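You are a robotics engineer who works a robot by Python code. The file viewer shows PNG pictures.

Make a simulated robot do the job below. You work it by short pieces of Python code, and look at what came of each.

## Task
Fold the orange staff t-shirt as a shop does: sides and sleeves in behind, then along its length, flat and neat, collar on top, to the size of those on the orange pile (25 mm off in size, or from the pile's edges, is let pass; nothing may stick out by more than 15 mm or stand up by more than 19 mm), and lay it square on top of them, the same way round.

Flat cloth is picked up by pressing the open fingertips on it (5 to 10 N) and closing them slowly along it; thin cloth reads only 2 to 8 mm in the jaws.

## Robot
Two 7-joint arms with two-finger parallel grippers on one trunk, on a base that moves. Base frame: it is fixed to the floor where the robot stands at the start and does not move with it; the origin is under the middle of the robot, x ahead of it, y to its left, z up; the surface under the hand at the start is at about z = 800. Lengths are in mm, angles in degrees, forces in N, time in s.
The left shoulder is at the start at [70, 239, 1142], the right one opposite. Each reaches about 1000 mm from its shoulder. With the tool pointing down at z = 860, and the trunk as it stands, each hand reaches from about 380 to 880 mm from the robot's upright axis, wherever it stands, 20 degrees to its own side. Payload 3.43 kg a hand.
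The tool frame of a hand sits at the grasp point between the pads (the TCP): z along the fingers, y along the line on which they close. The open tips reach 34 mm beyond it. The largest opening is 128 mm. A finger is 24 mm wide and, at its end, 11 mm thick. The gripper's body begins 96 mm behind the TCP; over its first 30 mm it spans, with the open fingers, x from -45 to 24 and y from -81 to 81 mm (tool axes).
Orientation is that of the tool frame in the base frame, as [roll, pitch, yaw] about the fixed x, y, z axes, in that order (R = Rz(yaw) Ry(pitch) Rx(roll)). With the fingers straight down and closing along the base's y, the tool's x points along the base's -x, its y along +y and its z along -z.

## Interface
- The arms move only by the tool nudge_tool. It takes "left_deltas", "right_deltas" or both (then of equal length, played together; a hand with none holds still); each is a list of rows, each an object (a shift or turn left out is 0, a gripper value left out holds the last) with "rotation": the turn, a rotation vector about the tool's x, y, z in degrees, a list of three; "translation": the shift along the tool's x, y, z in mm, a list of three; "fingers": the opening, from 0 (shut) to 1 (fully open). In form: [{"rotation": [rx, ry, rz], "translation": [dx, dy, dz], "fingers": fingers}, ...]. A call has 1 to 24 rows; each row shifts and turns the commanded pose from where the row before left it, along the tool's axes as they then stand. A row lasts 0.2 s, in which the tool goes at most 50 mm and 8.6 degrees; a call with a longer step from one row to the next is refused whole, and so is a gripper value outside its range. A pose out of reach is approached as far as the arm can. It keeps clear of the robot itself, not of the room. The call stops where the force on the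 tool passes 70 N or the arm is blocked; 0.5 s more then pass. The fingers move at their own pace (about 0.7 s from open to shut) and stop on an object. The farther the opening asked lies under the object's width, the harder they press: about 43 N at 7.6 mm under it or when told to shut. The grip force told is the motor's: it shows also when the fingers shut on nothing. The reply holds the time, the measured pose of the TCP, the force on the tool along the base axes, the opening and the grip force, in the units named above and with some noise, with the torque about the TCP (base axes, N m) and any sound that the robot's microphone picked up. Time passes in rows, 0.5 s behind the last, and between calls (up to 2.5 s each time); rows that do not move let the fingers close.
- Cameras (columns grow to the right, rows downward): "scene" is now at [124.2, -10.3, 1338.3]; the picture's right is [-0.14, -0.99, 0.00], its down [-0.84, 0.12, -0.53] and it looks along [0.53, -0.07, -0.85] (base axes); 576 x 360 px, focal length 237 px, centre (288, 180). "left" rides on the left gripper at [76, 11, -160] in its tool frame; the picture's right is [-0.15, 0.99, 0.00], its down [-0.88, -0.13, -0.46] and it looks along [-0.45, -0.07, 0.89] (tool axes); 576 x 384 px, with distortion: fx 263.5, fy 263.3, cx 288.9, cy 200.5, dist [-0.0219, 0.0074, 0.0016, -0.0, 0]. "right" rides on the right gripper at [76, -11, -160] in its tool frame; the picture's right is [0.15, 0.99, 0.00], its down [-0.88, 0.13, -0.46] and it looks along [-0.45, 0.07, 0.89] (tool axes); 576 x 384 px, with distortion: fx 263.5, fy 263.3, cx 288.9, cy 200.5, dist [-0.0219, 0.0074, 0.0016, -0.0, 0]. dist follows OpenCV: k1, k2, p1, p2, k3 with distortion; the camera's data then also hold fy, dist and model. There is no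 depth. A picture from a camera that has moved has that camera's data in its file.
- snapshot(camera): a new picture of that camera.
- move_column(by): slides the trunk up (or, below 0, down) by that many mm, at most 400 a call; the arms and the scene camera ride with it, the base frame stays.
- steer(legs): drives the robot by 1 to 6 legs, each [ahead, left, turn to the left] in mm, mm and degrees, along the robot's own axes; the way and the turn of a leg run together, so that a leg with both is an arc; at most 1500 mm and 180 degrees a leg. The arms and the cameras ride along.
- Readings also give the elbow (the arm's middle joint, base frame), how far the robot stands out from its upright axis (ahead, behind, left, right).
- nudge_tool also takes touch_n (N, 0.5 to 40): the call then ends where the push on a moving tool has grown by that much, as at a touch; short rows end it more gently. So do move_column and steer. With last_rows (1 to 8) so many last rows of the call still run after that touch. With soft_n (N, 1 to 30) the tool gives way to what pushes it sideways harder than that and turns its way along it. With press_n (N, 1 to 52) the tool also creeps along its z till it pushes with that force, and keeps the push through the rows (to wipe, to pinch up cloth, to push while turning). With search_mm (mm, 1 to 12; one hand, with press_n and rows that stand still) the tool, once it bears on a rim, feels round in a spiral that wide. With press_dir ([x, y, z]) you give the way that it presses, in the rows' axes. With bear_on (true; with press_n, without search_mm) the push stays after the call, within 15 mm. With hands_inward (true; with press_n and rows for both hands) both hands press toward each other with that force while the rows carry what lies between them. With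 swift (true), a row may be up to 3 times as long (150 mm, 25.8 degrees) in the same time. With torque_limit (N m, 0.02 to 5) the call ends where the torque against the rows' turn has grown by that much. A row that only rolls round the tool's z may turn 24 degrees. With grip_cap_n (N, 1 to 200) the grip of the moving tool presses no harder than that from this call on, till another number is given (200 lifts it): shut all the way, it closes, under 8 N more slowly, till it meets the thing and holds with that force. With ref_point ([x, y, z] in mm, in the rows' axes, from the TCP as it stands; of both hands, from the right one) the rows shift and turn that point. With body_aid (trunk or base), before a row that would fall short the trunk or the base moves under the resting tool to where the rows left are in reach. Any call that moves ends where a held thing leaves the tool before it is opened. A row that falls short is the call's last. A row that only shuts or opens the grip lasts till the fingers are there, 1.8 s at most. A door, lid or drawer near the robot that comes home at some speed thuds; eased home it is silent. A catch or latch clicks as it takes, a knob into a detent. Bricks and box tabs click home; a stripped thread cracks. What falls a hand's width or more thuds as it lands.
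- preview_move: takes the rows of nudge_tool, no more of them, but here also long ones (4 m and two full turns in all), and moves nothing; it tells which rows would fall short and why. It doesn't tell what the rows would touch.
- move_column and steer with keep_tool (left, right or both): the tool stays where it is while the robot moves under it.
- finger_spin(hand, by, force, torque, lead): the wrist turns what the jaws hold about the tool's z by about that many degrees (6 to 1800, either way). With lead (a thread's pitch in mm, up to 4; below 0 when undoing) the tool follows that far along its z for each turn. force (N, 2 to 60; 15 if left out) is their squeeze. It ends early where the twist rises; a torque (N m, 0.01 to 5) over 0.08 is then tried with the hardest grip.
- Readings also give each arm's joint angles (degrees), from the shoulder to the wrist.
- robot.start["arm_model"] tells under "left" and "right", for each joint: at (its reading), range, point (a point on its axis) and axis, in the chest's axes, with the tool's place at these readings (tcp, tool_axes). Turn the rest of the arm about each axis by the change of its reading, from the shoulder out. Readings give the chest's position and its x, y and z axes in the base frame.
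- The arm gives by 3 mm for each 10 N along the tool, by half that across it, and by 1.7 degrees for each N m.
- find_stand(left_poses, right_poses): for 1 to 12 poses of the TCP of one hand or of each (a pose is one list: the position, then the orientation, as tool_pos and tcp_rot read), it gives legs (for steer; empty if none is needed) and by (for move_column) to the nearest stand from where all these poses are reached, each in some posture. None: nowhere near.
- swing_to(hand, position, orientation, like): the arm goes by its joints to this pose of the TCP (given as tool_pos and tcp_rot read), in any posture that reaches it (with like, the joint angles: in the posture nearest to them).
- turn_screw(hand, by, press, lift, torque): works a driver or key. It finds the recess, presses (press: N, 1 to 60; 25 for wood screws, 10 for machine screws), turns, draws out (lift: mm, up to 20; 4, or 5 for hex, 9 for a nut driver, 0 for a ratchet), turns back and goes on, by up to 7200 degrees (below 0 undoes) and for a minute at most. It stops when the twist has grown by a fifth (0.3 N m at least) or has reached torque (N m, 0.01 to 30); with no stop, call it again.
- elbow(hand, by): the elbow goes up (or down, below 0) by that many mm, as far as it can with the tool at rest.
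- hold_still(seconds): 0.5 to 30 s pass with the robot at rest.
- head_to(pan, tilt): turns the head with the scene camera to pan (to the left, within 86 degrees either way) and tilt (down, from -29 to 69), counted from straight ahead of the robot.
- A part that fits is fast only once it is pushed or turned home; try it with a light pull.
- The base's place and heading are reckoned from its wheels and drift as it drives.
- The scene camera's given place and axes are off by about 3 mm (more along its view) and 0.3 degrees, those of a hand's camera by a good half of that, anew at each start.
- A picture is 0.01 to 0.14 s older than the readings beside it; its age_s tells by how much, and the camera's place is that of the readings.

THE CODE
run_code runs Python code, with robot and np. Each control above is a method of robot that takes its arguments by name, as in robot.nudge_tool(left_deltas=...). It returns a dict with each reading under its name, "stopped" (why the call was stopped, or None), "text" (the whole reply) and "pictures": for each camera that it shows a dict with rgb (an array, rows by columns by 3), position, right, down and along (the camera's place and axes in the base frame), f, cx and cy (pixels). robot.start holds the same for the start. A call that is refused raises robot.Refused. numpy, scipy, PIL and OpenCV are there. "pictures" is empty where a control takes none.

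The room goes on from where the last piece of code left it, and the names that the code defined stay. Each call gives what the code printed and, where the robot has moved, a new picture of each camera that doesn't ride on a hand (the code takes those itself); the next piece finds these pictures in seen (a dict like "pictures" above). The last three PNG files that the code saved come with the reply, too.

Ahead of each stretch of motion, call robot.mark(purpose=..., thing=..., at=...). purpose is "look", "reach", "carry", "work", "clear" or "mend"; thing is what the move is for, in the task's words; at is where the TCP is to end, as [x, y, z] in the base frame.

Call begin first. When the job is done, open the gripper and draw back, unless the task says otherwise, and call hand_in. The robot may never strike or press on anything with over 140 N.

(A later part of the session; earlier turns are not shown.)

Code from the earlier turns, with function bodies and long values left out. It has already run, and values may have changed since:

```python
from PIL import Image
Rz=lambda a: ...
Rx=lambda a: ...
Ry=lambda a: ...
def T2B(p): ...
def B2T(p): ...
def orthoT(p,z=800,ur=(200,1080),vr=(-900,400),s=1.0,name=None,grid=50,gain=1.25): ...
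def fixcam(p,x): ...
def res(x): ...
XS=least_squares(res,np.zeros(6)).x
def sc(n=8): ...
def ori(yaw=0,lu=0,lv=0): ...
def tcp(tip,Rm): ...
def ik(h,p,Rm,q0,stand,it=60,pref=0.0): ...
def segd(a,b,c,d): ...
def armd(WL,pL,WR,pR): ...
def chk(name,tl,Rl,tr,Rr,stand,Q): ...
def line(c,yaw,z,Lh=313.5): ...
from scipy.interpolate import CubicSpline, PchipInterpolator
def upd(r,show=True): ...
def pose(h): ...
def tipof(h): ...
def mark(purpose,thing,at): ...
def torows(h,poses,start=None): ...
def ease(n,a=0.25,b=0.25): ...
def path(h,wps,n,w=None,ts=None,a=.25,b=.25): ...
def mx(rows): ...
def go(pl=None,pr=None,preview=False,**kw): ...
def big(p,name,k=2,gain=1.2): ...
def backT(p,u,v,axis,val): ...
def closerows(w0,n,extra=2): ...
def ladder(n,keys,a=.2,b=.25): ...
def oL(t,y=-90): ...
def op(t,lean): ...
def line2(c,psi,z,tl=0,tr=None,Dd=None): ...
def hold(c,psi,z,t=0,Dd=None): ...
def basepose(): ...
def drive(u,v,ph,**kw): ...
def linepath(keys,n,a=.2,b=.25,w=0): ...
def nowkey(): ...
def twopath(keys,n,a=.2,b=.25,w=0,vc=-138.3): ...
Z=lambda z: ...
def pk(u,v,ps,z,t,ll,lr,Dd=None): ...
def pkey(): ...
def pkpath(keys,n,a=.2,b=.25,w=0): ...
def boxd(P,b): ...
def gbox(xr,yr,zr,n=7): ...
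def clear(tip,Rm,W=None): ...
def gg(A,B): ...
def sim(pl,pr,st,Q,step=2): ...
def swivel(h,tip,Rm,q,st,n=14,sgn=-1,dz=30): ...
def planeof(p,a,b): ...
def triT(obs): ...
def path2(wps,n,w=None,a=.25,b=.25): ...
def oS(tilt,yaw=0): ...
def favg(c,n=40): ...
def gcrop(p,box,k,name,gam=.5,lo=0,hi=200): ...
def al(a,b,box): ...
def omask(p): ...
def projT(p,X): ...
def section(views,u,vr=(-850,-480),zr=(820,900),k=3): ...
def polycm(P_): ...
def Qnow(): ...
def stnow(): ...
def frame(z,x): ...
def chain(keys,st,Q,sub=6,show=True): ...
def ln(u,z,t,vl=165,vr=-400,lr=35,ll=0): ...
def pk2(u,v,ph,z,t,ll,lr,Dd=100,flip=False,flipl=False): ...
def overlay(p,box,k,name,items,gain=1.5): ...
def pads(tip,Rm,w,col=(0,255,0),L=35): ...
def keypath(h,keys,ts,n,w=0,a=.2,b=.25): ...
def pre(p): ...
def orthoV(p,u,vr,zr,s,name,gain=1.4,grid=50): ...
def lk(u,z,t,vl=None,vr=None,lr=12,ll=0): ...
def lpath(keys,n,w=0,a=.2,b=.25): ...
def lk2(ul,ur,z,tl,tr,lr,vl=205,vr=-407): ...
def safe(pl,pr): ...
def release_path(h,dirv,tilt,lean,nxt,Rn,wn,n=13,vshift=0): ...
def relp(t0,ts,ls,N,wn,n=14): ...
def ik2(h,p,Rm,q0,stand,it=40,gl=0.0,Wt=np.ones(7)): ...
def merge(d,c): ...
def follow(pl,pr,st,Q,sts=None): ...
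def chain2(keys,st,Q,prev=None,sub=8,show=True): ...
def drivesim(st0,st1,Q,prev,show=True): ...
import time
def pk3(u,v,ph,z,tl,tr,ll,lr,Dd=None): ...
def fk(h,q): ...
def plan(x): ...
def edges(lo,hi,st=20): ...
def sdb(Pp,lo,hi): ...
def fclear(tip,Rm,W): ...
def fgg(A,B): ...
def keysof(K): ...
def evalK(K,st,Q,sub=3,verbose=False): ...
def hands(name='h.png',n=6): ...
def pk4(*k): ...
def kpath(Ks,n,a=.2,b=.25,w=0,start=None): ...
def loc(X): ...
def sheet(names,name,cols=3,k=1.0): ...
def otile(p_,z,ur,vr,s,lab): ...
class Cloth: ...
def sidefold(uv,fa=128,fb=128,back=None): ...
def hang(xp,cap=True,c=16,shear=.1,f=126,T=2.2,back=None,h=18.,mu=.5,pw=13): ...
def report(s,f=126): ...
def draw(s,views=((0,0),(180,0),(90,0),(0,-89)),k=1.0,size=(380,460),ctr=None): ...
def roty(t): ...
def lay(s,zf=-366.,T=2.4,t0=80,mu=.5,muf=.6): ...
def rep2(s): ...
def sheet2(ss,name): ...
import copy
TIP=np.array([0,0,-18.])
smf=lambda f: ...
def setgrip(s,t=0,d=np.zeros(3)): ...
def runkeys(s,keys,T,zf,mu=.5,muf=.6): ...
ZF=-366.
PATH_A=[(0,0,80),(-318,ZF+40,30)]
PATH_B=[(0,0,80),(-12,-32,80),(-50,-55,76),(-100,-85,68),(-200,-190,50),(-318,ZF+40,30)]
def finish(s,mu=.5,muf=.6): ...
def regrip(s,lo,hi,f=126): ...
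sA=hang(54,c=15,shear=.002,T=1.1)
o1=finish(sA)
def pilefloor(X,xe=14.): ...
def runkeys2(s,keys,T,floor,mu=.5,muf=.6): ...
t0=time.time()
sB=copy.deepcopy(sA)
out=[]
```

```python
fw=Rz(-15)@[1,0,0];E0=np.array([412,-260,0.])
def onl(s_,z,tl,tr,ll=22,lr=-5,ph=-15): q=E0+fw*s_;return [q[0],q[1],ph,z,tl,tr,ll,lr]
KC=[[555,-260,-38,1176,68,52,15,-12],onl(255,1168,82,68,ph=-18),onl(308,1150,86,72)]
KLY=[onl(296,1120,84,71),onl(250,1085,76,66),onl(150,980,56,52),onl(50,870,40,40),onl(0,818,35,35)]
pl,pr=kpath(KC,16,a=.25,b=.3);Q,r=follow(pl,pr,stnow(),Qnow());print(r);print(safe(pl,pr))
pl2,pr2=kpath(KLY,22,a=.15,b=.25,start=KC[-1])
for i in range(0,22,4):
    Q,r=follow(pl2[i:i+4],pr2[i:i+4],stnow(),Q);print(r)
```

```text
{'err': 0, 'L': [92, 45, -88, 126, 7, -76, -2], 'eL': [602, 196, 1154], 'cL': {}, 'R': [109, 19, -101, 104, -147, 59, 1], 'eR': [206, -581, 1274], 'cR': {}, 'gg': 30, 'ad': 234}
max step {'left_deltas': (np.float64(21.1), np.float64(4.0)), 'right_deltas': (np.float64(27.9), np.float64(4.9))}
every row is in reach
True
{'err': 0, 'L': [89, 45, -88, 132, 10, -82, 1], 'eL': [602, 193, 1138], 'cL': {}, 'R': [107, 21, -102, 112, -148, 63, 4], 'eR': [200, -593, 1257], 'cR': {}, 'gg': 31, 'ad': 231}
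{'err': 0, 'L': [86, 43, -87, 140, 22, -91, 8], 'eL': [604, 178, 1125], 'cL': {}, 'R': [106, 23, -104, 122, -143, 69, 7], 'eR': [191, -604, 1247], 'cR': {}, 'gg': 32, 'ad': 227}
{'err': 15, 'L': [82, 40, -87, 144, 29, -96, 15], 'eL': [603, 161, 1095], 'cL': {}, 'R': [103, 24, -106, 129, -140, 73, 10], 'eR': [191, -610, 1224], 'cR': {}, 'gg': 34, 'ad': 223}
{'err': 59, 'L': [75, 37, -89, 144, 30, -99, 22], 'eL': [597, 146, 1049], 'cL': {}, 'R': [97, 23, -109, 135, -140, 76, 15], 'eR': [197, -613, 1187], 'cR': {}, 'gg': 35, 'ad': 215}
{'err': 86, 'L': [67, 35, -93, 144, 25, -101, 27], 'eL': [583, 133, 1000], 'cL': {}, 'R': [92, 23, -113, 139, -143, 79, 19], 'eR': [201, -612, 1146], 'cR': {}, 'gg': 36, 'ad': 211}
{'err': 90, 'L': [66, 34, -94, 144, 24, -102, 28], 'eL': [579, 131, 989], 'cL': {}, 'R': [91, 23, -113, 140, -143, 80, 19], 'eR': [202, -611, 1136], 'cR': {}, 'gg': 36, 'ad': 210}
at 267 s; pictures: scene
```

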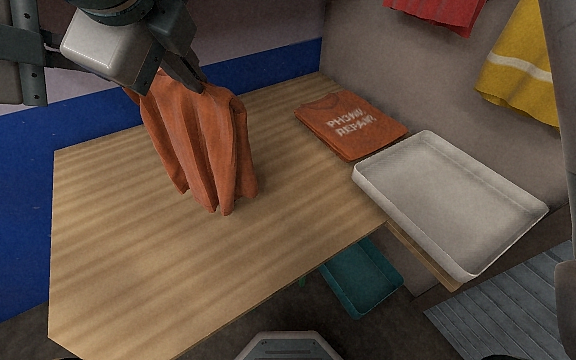

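```python
fw=np.array([1.,0,0]);E0=np.array([456,-365,0.])
def onl(s_,z,tl,tr,ll=22,lr=-5,ph=0): q=E0+fw*s_;return [q[0],q[1],ph,z,tl,tr,ll,lr]
KC=[[560,-275,-32,1176,68,52,15,-12],onl(235,1166,84,68,ph=-4),onl(300,1152,90,74)]
KLY=[onl(296,1122,88,73),onl(250,1087,78,67),onl(150,982,57,52),onl(50,870,40,40),onl(0,818,35,35)]
pl,pr=kpath(KC,18,a=.25,b=.3);Q,r=follow(pl,pr,stnow(),Qnow());print(r);print(safe(pl,pr))
pl2,pr2=kpath(KLY,22,a=.15,b=.25,start=KC[-1])
for i in range(0,22,4):
    Q,r=follow(pl2[i:i+4],pr2[i:i+4],stnow(),Q);print(r)
KUP=[onl(60,890,42,42,24,5),onl(150,1000,56,52,24,5),onl(215,1110,72,64,24,5),[690,-400,0,1180,82,70,24,5],[705,-560,0,1192,88,72,25,7],[725,-677,0,1190,90,74,26,9],[765,-677,0,1175,92,74,26,9],[765,-677,0,1150,92,74,26,9],[680,-677,0,1087,72,60,26,9],[600,-677,0,1005,52,46,26,8],[456,-677,0,860,30,30,25,7]]
DD=128;prev=onl(0,818,35,35,24,5)
for k in KUP:
    a,b=kpath([k],6,a=0,b=0,start=prev);prev=k;Q,r=follow(a,b,stnow(),Q);print(np.round(k).astype(int).tolist(),r)
DD=98.2
```

```text
{'err': 0, 'L': [97, 33, -98, 116, 4, -91, 6], 'eL': [605, 107, 1187], 'cL': {'elbow-shelf': 30, 'upper-shelf': 33}, 'R': [101, 22, -94, 88, -139, 33, -25], 'eR': [202, -602, 1219], 'cR': {'grip-shelf': 34}, 'gg': 29, 'ad': 236}
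max step {'left_deltas': (np.float64(23.8), np.float64(4.5)), 'right_deltas': (np.float64(31.9), np.float64(5.4))}
every row is in reach
True
{'err': 0, 'L': [94, 32, -96, 119, 9, -96, 9], 'eL': [605, 96, 1166], 'cL': {'elbow-shelf': 43}, 'R': [99, 25, -96, 95, -140, 36, -24], 'eR': [187, -618, 1204], 'cR': {'grip-shelf': 34}, 'gg': 29, 'ad': 232}
{'err': 0, 'L': [89, 28, -91, 125, 22, -104, 16], 'eL': [603, 70, 1139], 'cL': {}, 'R': [100, 30, -100, 106, -132, 42, -24], 'eR': [153, -640, 1208], 'cR': {}, 'gg': 32, 'ad': 228}
{'err': 0, 'L': [83, 25, -88, 129, 29, -107, 23], 'eL': [597, 48, 1096], 'cL': {}, 'R': [99, 34, -104, 113, -129, 46, -24], 'eR': [131, -655, 1197], 'cR': {}, 'gg': 33, 'ad': 226}
{'err': 0, 'L': [76, 22, -87, 131, 32, -108, 30], 'eL': [584, 30, 1044], 'cL': {}, 'R': [96, 37, -108, 120, -130, 49, -23], 'eR': [111, -668, 1174], 'cR': {'elbow-yellow': 36, 'upper-yellow': 39}, 'gg': 35, 'ad': 225}
{'err': 0, 'L': [69, 19, -89, 131, 30, -108, 36], 'eL': [565, 14, 996], 'cL': {}, 'R': [93, 40, -111, 124, -132, 51, -22], 'eR': [93, -677, 1150], 'cR': {'elbow-yellow': 27, 'upper-yellow': 30, 'fore-yellow': 44}, 'gg': 36, 'ad': 225}
{'err': 0, 'L': [68, 18, -90, 131, 29, -109, 37], 'eL': [560, 11, 987], 'cL': {}, 'R': [92, 40, -111, 125, -133, 51, -22], 'eR': [89, -679, 1144], 'cR': {'fore-yellow': 43, 'elbow-yellow': 26, 'upper-yellow': 29}, 'gg': 36, 'ad': 225}
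[516, -365, 0, 890, 42, 42, 24, 5] {'err': 0, 'L': [75, 24, -87, 135, 31, -107, 31], 'eL': [587, 47, 1042], 'cL': {}, 'R': [96, 34, -107, 123, -136, 62, -15], 'eR': [129, -659, 1176], 'cR': {'elbow-yellow': 39, 'upper-yellow': 42}, 'gg': 34, 'ad': 217}
[606, -365, 0, 1000, 56, 52, 24, 5] {'err': 0, 'L': [86, 29, -86, 131, 30, -105, 20], 'eL': [604, 78, 1119], 'cL': {}, 'R': [102, 30, -102, 113, -134, 58, -18], 'eR': [154, -638, 1217], 'cR': {}, 'gg': 33, 'ad': 217}
[671, -365, 0, 1110, 72, 64, 24, 5] {'err': 0, 'L': [95, 32, -88, 127, 23, -101, 10], 'eL': [605, 101, 1178], 'cL': {}, 'R': [105, 27, -97, 105, -137, 53, -18], 'eR': [169, -622, 1242], 'cR': {}, 'gg': 31, 'ad': 218}
[690, -400, 0, 1180, 82, 70, 24, 5] {'err': 0, 'L': [100, 28, -90, 120, 17, -99, 5], 'eL': [599, 75, 1211], 'cL': {'elbow-shelf': 35, 'upper-shelf': 38}, 'R': [107, 28, -95, 99, -136, 48, -22], 'eR': [155, -626, 1259], 'cR': {'grip-shelf': 43}, 'gg': 29, 'ad': 221}
[705, -560, 0, 1192, 88, 72, 25, 7] {'err': 0, 'L': [99, 10, -93, 92, 11, -88, 3], 'eL': [560, -58, 1208], 'cL': {'elbow-shelf': 38, 'upper-shelf': 41, 'grip-shelf': 35}, 'R': [108, 34, -100, 82, -122, 30, -42], 'eR': [118, -650, 1254], 'cR': {'grip-shelf': 26}, 'gg': 24, 'ad': 224}
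[725, -677, 0, 1190, 90, 74, 26, 9] {'err': 0, 'L': [97, -6, -95, 62, 8, -73, 1], 'eL': [498, -155, 1193], 'cL': {'grip-shelf': 34}, 'R': [106, 32, -104, 61, -92, 19, -76], 'eR': [136, -643, 1241], 'cR': {'grip-shelf': 25, 'grip-red': 6, 'wrist-red': 15, 'fore-red': 25, 'grip-rail': 19, 'wrist-rail': 28, 'fore-rail': 38}, 'gg': 20, 'ad': 217}
[765, -677, 0, 1175, 92, 74, 26, 9] {'err': 0, 'L': [95, -5, -96, 56, 5, -66, 3], 'eL': [499, -155, 1178], 'cL': {'grip-shelf': 37}, 'R': [101, 26, -98, 49, -83, 20, -89], 'eR': [181, -619, 1218], 'cR': {'grip-shelf': 24, 'grip-red': 6, 'wrist-red': 15, 'fore-red': 25, 'grip-rail': 19, 'wrist-rail': 29, 'fore-rail': 38, 'grip-bin': 44}, 'gg': 20, 'ad': 217}
[765, -677, 0, 1150, 92, 74, 26, 9] {'err': 0, 'L': [93, -5, -97, 56, 3, -67, 5], 'eL': [500, -155, 1164], 'cL': {'grip-shelf': 39}, 'R': [100, 26, -100, 51, -85, 18, -87], 'eR': [180, -622, 1208], 'cR': {'grip-shelf': 24, 'grip-bin': 44, 'grip-red': 6, 'wrist-red': 15, 'fore-red': 25, 'grip-rail': 19, 'wrist-rail': 33, 'fore-rail': 38}, 'gg': 21, 'ad': 217}
[680, -677, 0, 1087, 72, 60, 26, 9] {'err': 0, 'L': [91, -6, -89, 67, 18, -78, 3], 'eL': [498, -158, 1156], 'cL': {}, 'R': [106, 36, -109, 68, -91, 27, -76], 'eR': [114, -657, 1233], 'cR': {'grip-shelf': 33, 'grip-red': 6, 'wrist-red': 15, 'fore-red': 25, 'grip-rail': 19, 'wrist-rail': 44, 'fore-rail': 43, 'fore-yellow': 38}, 'gg': 20, 'ad': 212}
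[600, -677, 0, 1005, 52, 46, 26, 8] {'err': 0, 'L': [86, -7, -82, 72, 29, -84, 7], 'eL': [490, -167, 1122], 'cL': {}, 'R': [107, 41, -113, 77, -89, 37, -78], 'eR': [73, -675, 1230], 'cR': {'grip-red': 4, 'wrist-red': 11, 'fore-red': 20, 'fore-yellow': 26, 'elbow-yellow': 29, 'grip-rail': 30, 'upper-yellow': 32}, 'gg': 22, 'ad': 212}
[456, -677, 0, 860, 30, 30, 25, 7] {'err': 0, 'L': [74, -12, -80, 76, 35, -87, 18], 'eL': [453, -184, 1034], 'cL': {'grip-tray': 31}, 'R': [105, 52, -121, 92, -95, 42, -76], 'eR': [2, -700, 1201], 'cR': {'grip-red': 4, 'wrist-red': 12, 'fore-red': 19, 'fore-yellow': 13, 'elbow-yellow': 18, 'upper-yellow': 21, 'elbow-rail': 35, 'grip-yellow': 9, 'wrist-yellow': 11, 'upper-rail': 38, 'grip-tray': 32}, 'gg': 28, 'ad': 212}
at 267 s; pictures: scene
```

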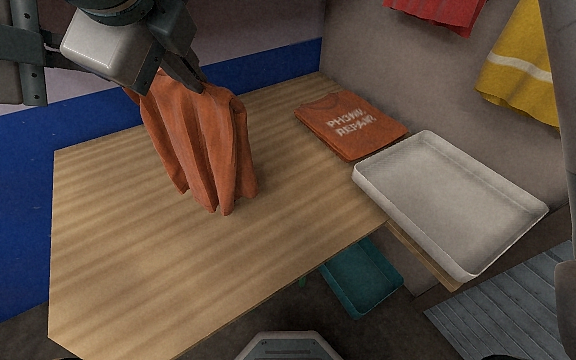

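```python
pl,pr=kpath(KC,18,a=.25,b=.35)
if safe(pl,pr):
    mark('mend','orange staff t-shirt: set the folded packet down beside the pile to widen the grip',tcp(*pr[-1][:2]))
    go(pl,pr);KNOW=np.array(KC[-1],float)
    S36=fixcam(favg('scene',30),XS);big(S36,'s.png',2,1.2);L36,R36=hands(n=12)
```

```text
max step {'left_deltas': (np.float64(24.4), np.float64(4.7)), 'right_deltas': (np.float64(32.7), np.float64(5.5))}
every row is in reach
max step {'left_deltas': (np.float64(24.4), np.float64(4.7)), 'right_deltas': (np.float64(32.7), np.float64(5.5))}
t 271.6 stopped None
left tip [ 751.2 -314.8 1152.1] z [ 0.9 -0.4 -0. ] y [0. 0. 1.] F [2.2 0.2 0.2] w 3.7 g 42.7 q [ 98  33 -99 117   5 -92   7] elb [ 604.  107. 1192.]
right tip [ 757.4 -413.9 1153.4] z [ 1.   0.1 -0.3] y [0.3 0.  1. ] F [-2.6  3.3  2. ] w 3.7 g 43.0 q [ 102   22  -94   90 -140   34  -24] elb [ 201. -605. 1222.]
base [-2.8, -41.2, -25.0] chest [2.8, -45.6, 1141.6]
  > left joints allow a turn about the tool's z of: [220.0, -260.0]
  > right joints allow a turn about the tool's z of: [280.0, -200.0]
  > stops so far: 1
at 273 s; pictures: scene, s.png, h.png
```

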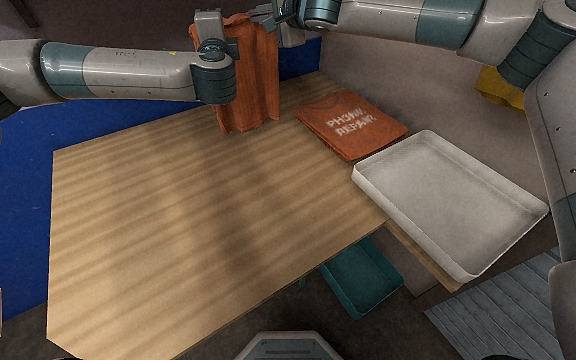

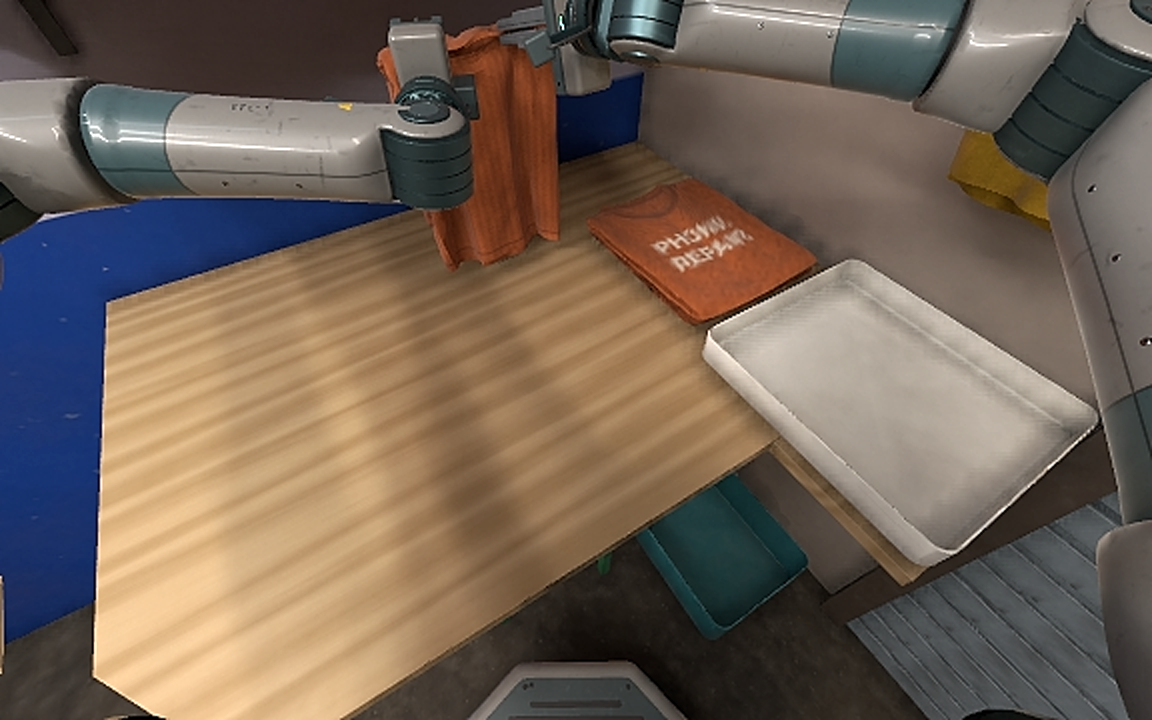

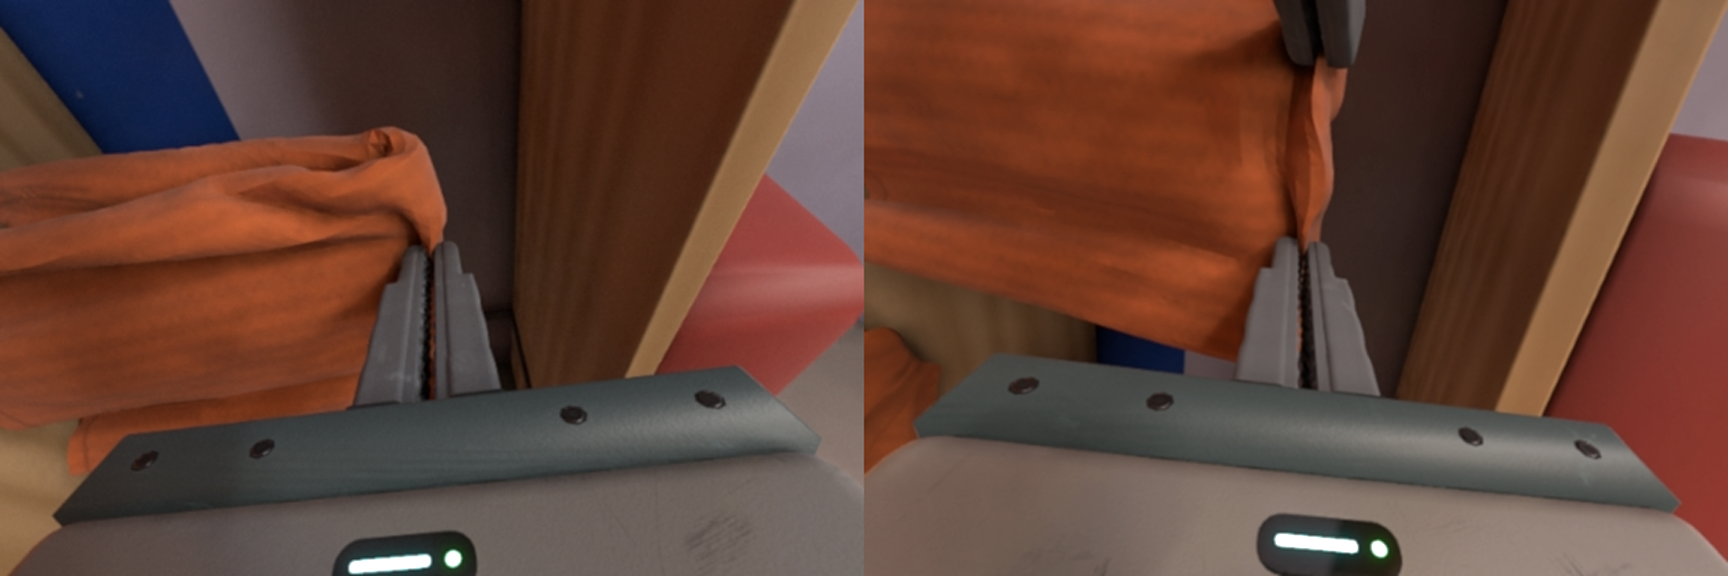

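```python
gcrop(S36,(180,0,310,150),6,'c.png',gam=.7)
gcrop(L36,(0,60,320,330),4,'a.png',gam=.7,hi=220)
for nm,x,y in(('hemL',226,135),('hemM',245,132),('hemM2',262,124),('hemR',279,119)):
    print(nm,[np.round(backT(S36,x,y,2,z)).astype(int).tolist() for z in(830,845)])
print(triT([(S36,279,119),(L36,48,315)]),triT([(S36,270,118),(L36,47,283)]))
```

```text
hemL [[746, -269, 830], [727, -265, 845]]
hemM [[727, -330, 830], [709, -324, 845]]
hemM2 [[735, -400, 830], [717, -392, 845]]
hemR [[729, -466, 830], [711, -456, 845]]
(array([ 717., -459.,  839.]), [array([-0.2,  0.3]), array([ 1.3, -0. ])]) (array([ 750., -441.,  831.]), [array([ 0. , -0.1]), array([-0.3, -0. ])])
at 273 s; pictures: c.png, a.png
```

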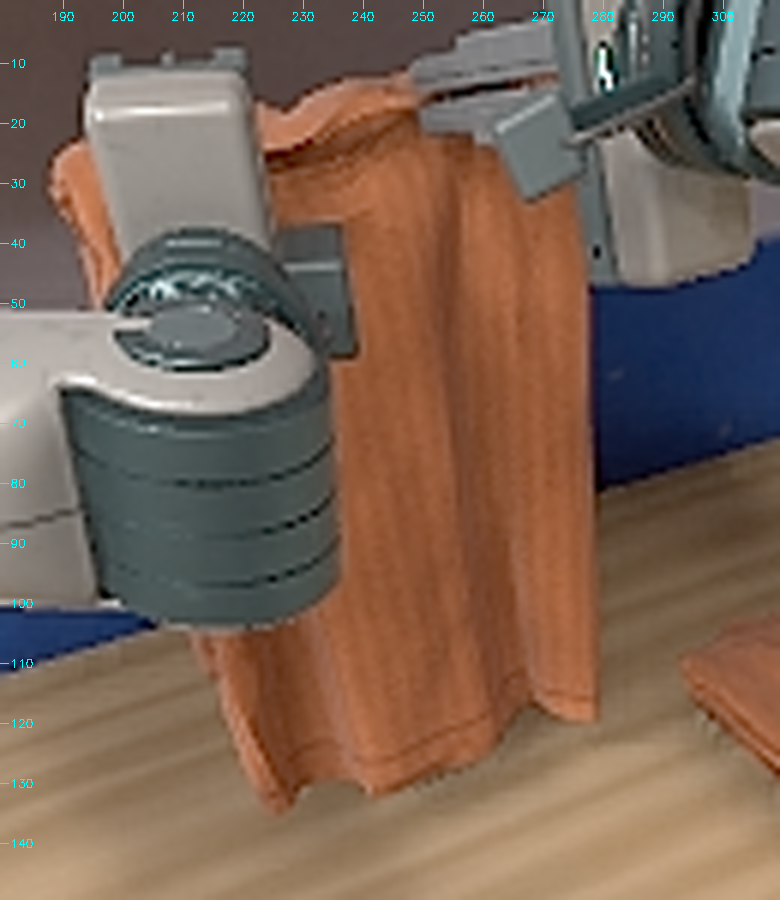

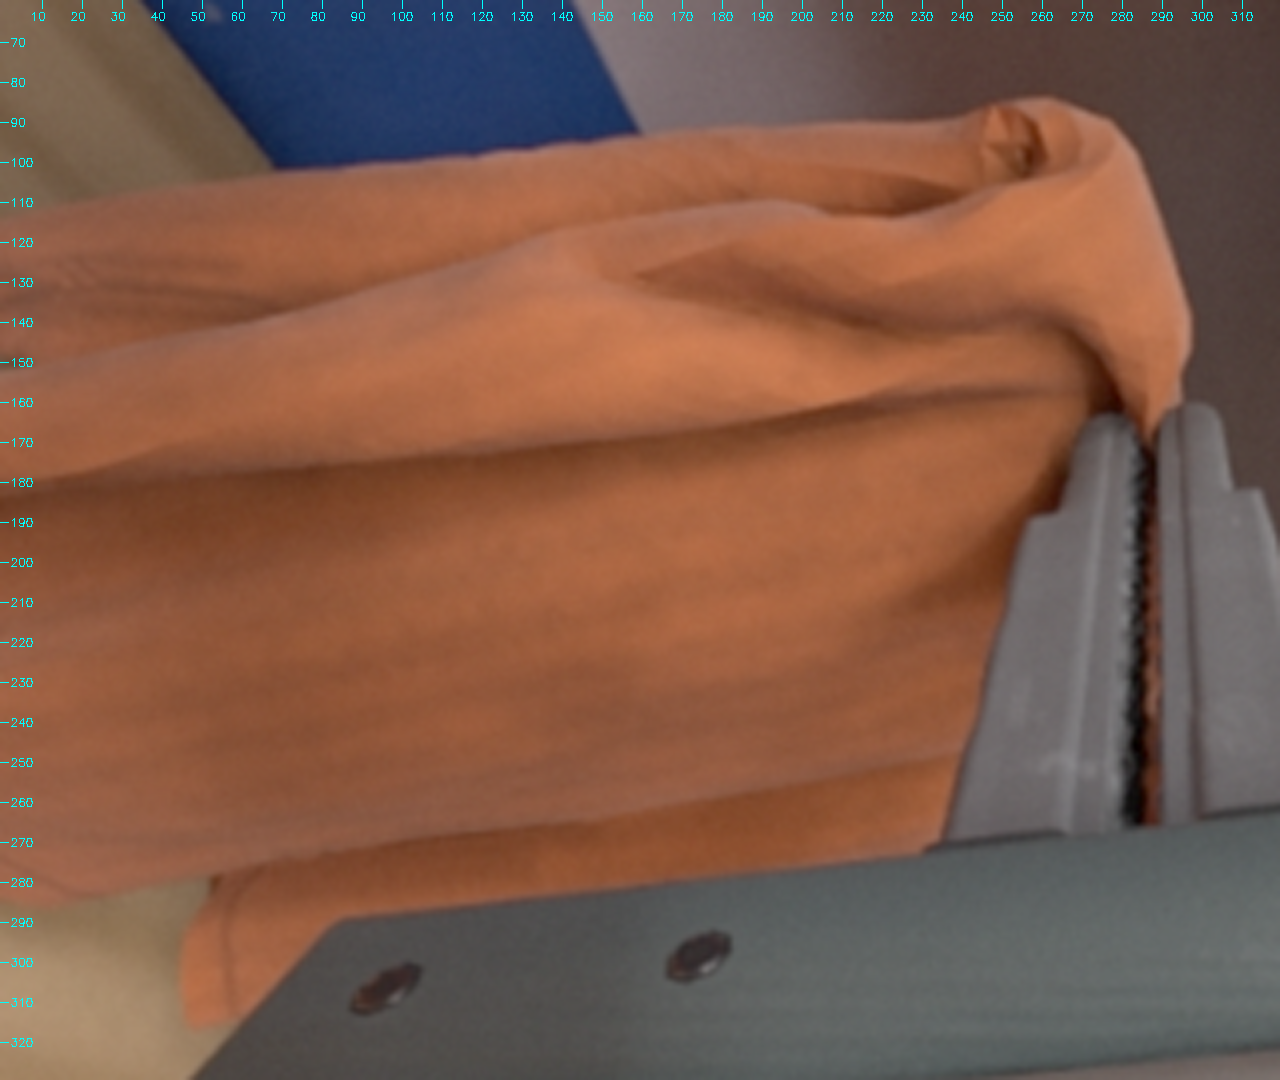

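```python
KLY=[onl(300,1128,89,73),onl(276,1110,85,71),onl(205,1075,74,64),onl(108,983,54,50),onl(12,875,37,37),onl(-26,817,31,31)]
pl,pr=kpath(KLY,24,a=.15,b=.25);Q=Qnow();bad=False
for i in range(0,24,4):
    Q,r=follow(pl[i:i+4],pr[i:i+4],stnow(),Q);print(r);bad|=r['err']>1 or min(list(r['cL'].values())+list(r['cR'].values())+[99])<12
print([np.round(x[0][[0,2]]).astype(int).tolist() for x in pr])
if not bad and safe(pl,pr):
    mark('mend','orange staff t-shirt: set the folded packet down beside the pile to widen the grip',tcp(*pr[-1][:2]))
    go(pl,pr);KNOW=np.array(KLY[-1],float)
    S37=fixcam(favg('scene',30),XS);big(S37,'s.png',2,1.2);L37,R37=hands(n=12)
    orthoT(S37,815,(350,860),(-600,-150),1.8,'o.png')
```

```text
{'err': 0, 'L': [95, 31, -98, 119, 8, -96, 10], 'eL': [605, 95, 1172], 'cL': {'elbow-shelf': 41, 'upper-shelf': 44}, 'R': [99, 25, -96, 95, -141, 36, -23], 'eR': [185, -619, 1205], 'cR': {'grip-shelf': 32}, 'gg': 29, 'ad': 233}
{'err': 0, 'L': [92, 27, -92, 127, 21, -107, 15], 'eL': [602, 60, 1156], 'cL': {}, 'R': [102, 32, -99, 108, -134, 43, -22], 'eR': [141, -646, 1216], 'cR': {}, 'gg': 32, 'ad': 229}
{'err': 0, 'L': [86, 23, -86, 131, 30, -112, 23], 'eL': [596, 32, 1114], 'cL': {}, 'R': [102, 36, -103, 116, -129, 47, -23], 'eR': [115, -661, 1213], 'cR': {'elbow-yellow': 44}, 'gg': 33, 'ad': 226}
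{'err': 0, 'L': [78, 19, -84, 133, 35, -114, 31], 'eL': [583, 10, 1062], 'cL': {}, 'R': [100, 39, -107, 123, -127, 50, -23], 'eR': [96, -672, 1198], 'cR': {'elbow-yellow': 32, 'upper-yellow': 35}, 'gg': 35, 'ad': 225}
{'err': 0, 'L': [70, 17, -86, 133, 34, -112, 36], 'eL': [565, 0, 1005], 'cL': {}, 'R': [97, 41, -111, 127, -127, 52, -23], 'eR': [85, -679, 1173], 'cR': {'elbow-yellow': 25, 'upper-yellow': 28, 'fore-yellow': 42}, 'gg': 36, 'ad': 225}
{'err': 0, 'L': [66, 16, -87, 133, 32, -110, 38], 'eL': [554, 1, 977], 'cL': {}, 'R': [94, 41, -113, 127, -128, 52, -23], 'eR': [84, -681, 1157], 'cR': {'fore-yellow': 41, 'elbow-yellow': 24, 'upper-yellow': 27}, 'gg': 36, 'ad': 225}
[[756, 1144], [756, 1131], [746, 1118], [724, 1105], [703, 1095], [681, 1086], [661, 1075], [642, 1061], [625, 1046], [608, 1029], [592, 1012], [575, 995], [559, 978], [543, 961], [527, 944], [511, 927], [495, 909], [480, 891], [466, 873], [454, 855], [445, 841], [438, 830], [433, 822], [430, 817]]
max step {'left_deltas': (np.float64(24.3), np.float64(3.6)), 'right_deltas': (np.float64(24.6), np.float64(2.5))}
every row is in reach
max step {'left_deltas': (np.float64(24.3), np.float64(3.6)), 'right_deltas': (np.float64(24.6), np.float64(2.5))}
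t 279.0 stopped None
left tip [ 429.1 -312.7  819.9] z [ 0.5 -0.4 -0.8] y [ 0.8 -0.   0.5] F [ 1.2 -0.1  1.6] w 3.7 g 43.2 q [  82   15 -102  134   39 -100   54] elb [ 575.  -23. 1073.]
right tip [ 428.6 -413.9  818.5] z [ 0.5  0.1 -0.8] y [ 0.9 -0.   0.5] F [-0.5  1.6  1.7] w 3.3 g 43.6 q [  95   41 -113  128 -128   53  -22] elb [  83. -684. 1157.]
base [-2.9, -41.2, -25.0] chest [1.2, -46.2, 1141.0]
  > left joints allow a turn about the tool's z of: [270.0, -140.0]
  > right joints allow a turn about the tool's z of: [250.0, -180.0]
  > stops so far: 1
at 279 s; pictures: scene, s.png, h.png, o.png
```

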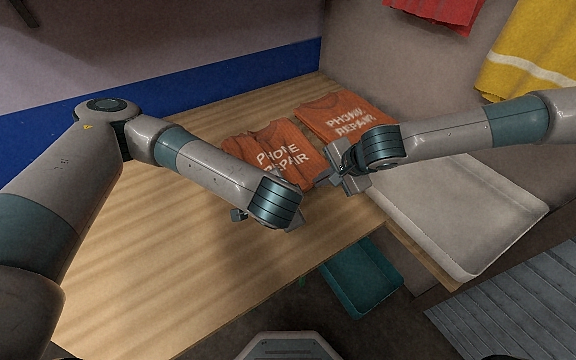

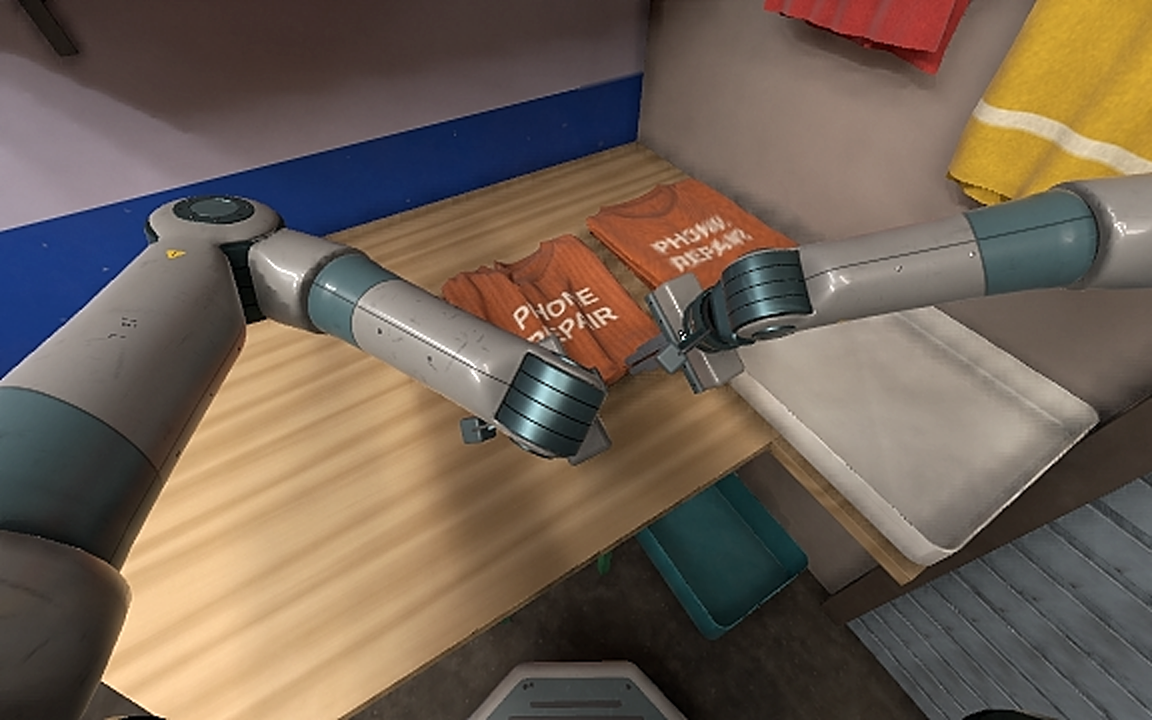

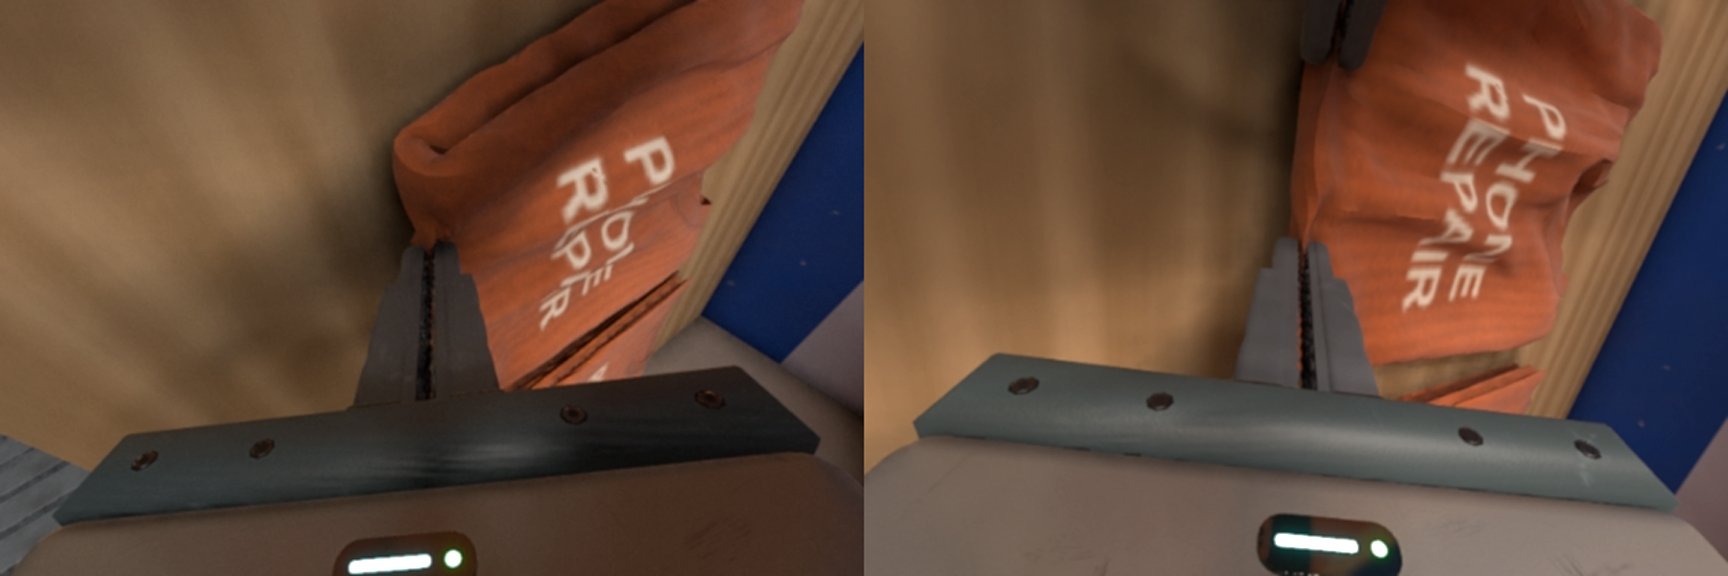

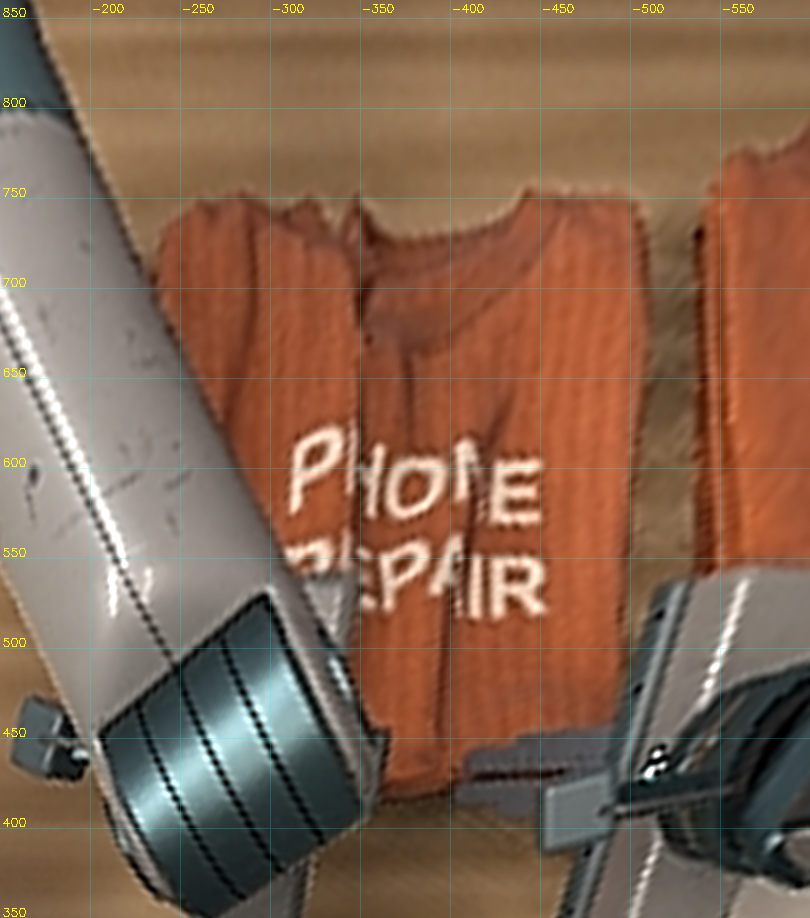

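```python
L37=favg('left',25);R37=favg('right',25)
gcrop(L37,(240,0,550,280),4,'a.png',gam=.6,hi=220)
gcrop(R37,(260,0,560,290),4,'b.png',gam=.6,hi=220)
gcrop(S37,(210,105,345,205),9,'c.png',gam=.7)
print(np.round(B2T(L37['position'])),np.round(B2T(R37['position'])))
```

```text
[ 360. -170.  955.] [ 316. -356.  984.]
at 279 s; pictures: a.png, b.png, c.png
```

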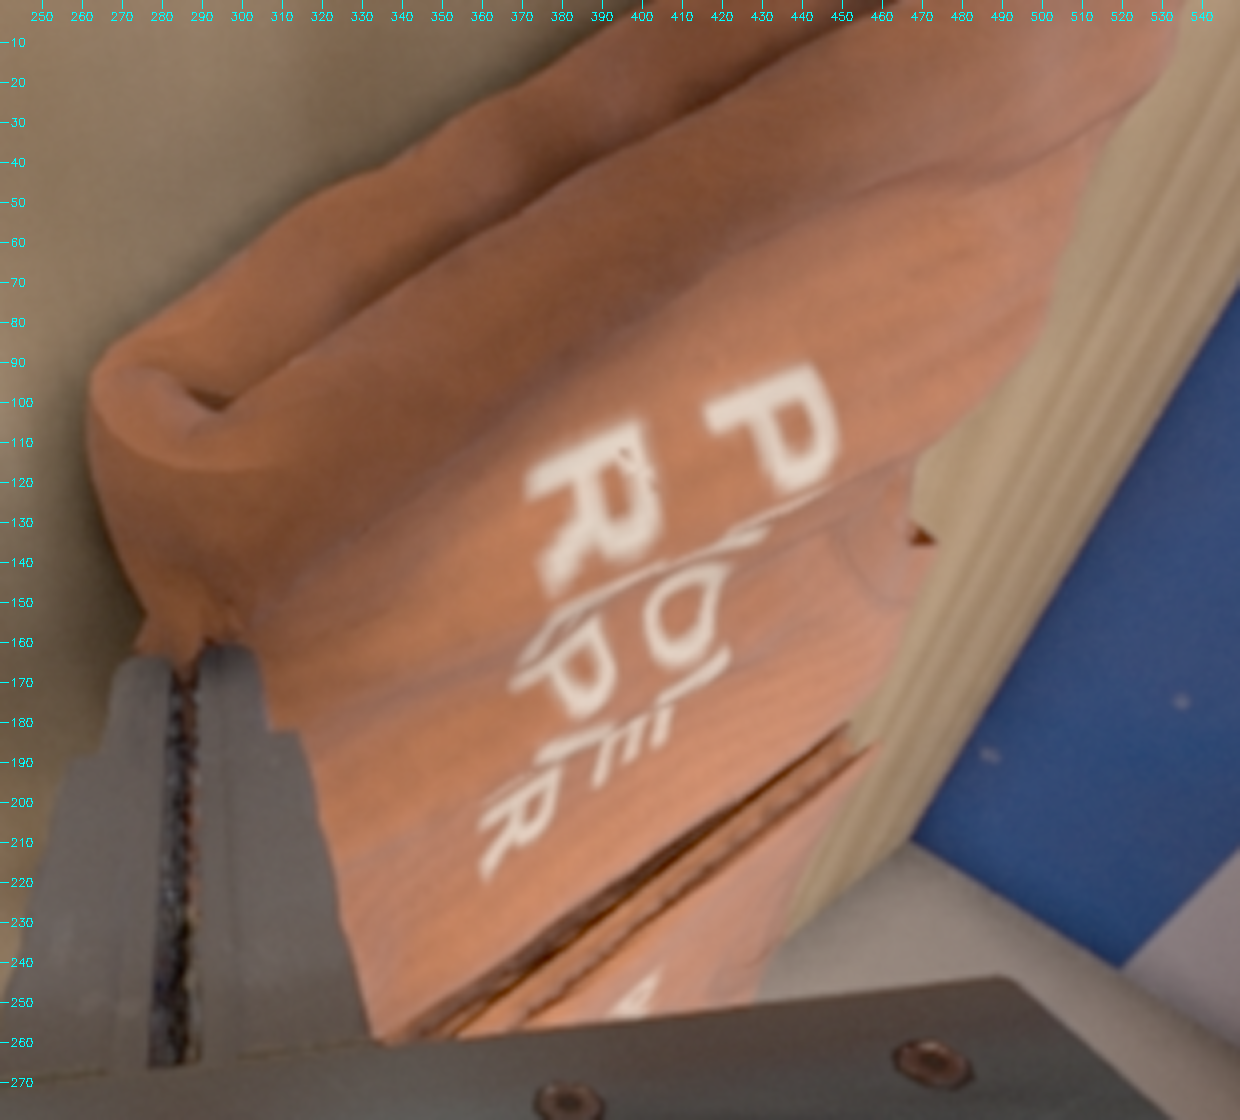

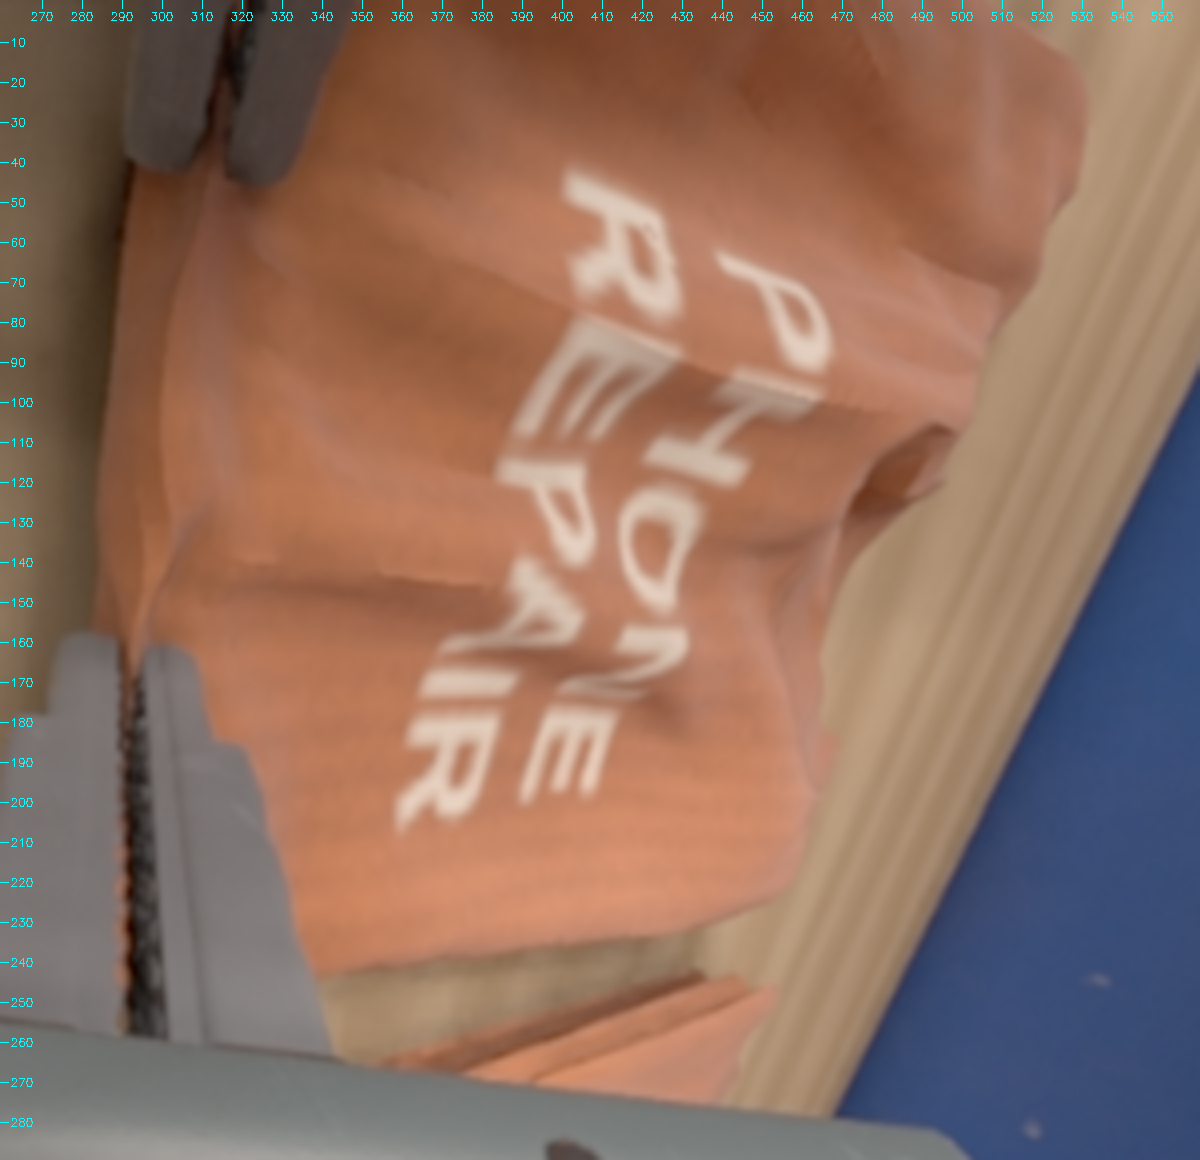

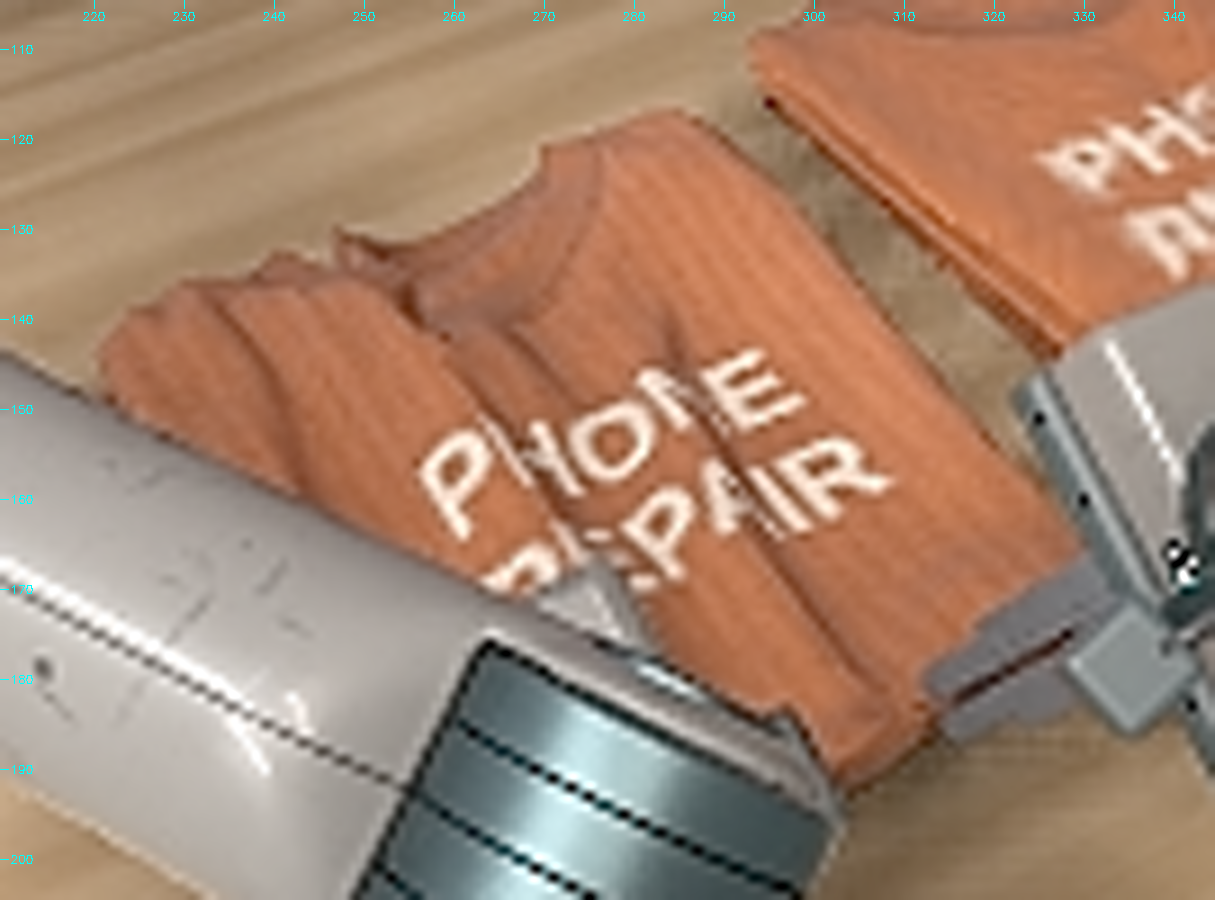

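```python
def hang2(xp,c=15,shear=.002,f=126,T=1.2,back=None,h=18.,ymax=72,pw=13):
    "held at the open end; the tips are at z=-18"
    s=Cloth(h=h,c=c,shear=shear);x,dep=sidefold(s.uv,f,f,back);y=s.uv[:,1]-358;a=np.abs(y);sg=np.sign(y)
    off=np.where(a>0,(12.5-dep)*np.clip(.55+a/60,0,1),0)
    s.X=np.c_[sg*off,x,a+dep*np.clip(1-a/60,0,1)*.8-(358-ymax)-18]+np.random.RandomState(1).randn(s.n,3)*.05
    s.pin=(np.abs(np.abs(x)-xp)<=pw)&(a>=358-ymax-1);s.X[s.pin,0]*=.5
    s.run(T);return s
t0=time.time();out=[];hs=[]
for xp,back in((81,252),(99,252)):
    s=hang(xp,c=15,shear=.002,T=1.2,back=back);print('T1 back',xp,report(s));hs.append(copy.deepcopy(s));s=lay(s);print('  LAID',rep2(s));out.append(s)
for xp,back in((99,None),(81,None)):
    s=hang2(xp,back=back);print('T2',xp,report(s),s.X[:,2].min());hs.append(copy.deepcopy(s));setgrip(s);zf=s.X[:,2].min()-6
    runkeys(s,[(0,0,0),(30,-22,0),(285,zf+34,10)],2.2,zf);s.pin[:]=False;Nf=np.tile([0,0,1.],(s.n,1));s.run(.5,floor=lambda X:(zf,Nf));s.X[:,2]-=zf;print('  LAID',rep2(s));out.append(s)
print(time.time()-t0);sheet2(out,'a.png')
Image.fromarray(np.hstack([np.vstack([draw(s,((az,el),),k=.85,size=(330,hh)) for az,el,hh in((0,0,340),(90,0,340),(0,-89,160))]) for s in hs])).save('b.png')
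```

```text
T1 back 81 sh -114..117 th65 | y180 -120..119 th22 | ridge -123..124 th3 | y520 -123..121 th24 | hem -114..126 th49 v44
  LAID sh -136..132 z28 | y180 -122..122 z22 | ridge -127..125 z26 | y520 -127..132 z15 | hem -133..135 z19 len 357 zmax 28 vmed 3
T1 back 99 sh -142..147 th45 | y180 -123..120 th27 | ridge -126..126 th2 | y520 -127..127 th26 | hem -155..154 th35 v53
  LAID sh -161..149 z29 | y180 -125..134 z24 | ridge -125..127 z24 | y520 -147..134 z10 | hem -159..165 z18 len 360 zmax 30 vmed 3
T2 99 sh -126..125 th9 | y180 -123..123 th20 | ridge -126..123 th6 | y520 -125..123 th18 | hem -126..123 th9 v316 -308.66160632747466
  LAID sh -125..125 z38 | y180 -133..143 z25 | ridge -126..125 z36 | y520 -127..129 z16 | hem -123..118 z18 len 336 zmax 38 vmed 5
T2 81 sh -125..125 th6 | y180 -123..122 th17 | ridge -124..120 th8 | y520 -124..123 th18 | hem -124..124 th6 v414 -308.1068149777972
  LAID sh -126..125 z25 | y180 -131..119 z23 | ridge -125..124 z35 | y520 -126..125 z4 | hem -125..126 z4 len 328 zmax 35 vmed 4
45.438138246536255
at 279 s; pictures: a.png, b.png
```

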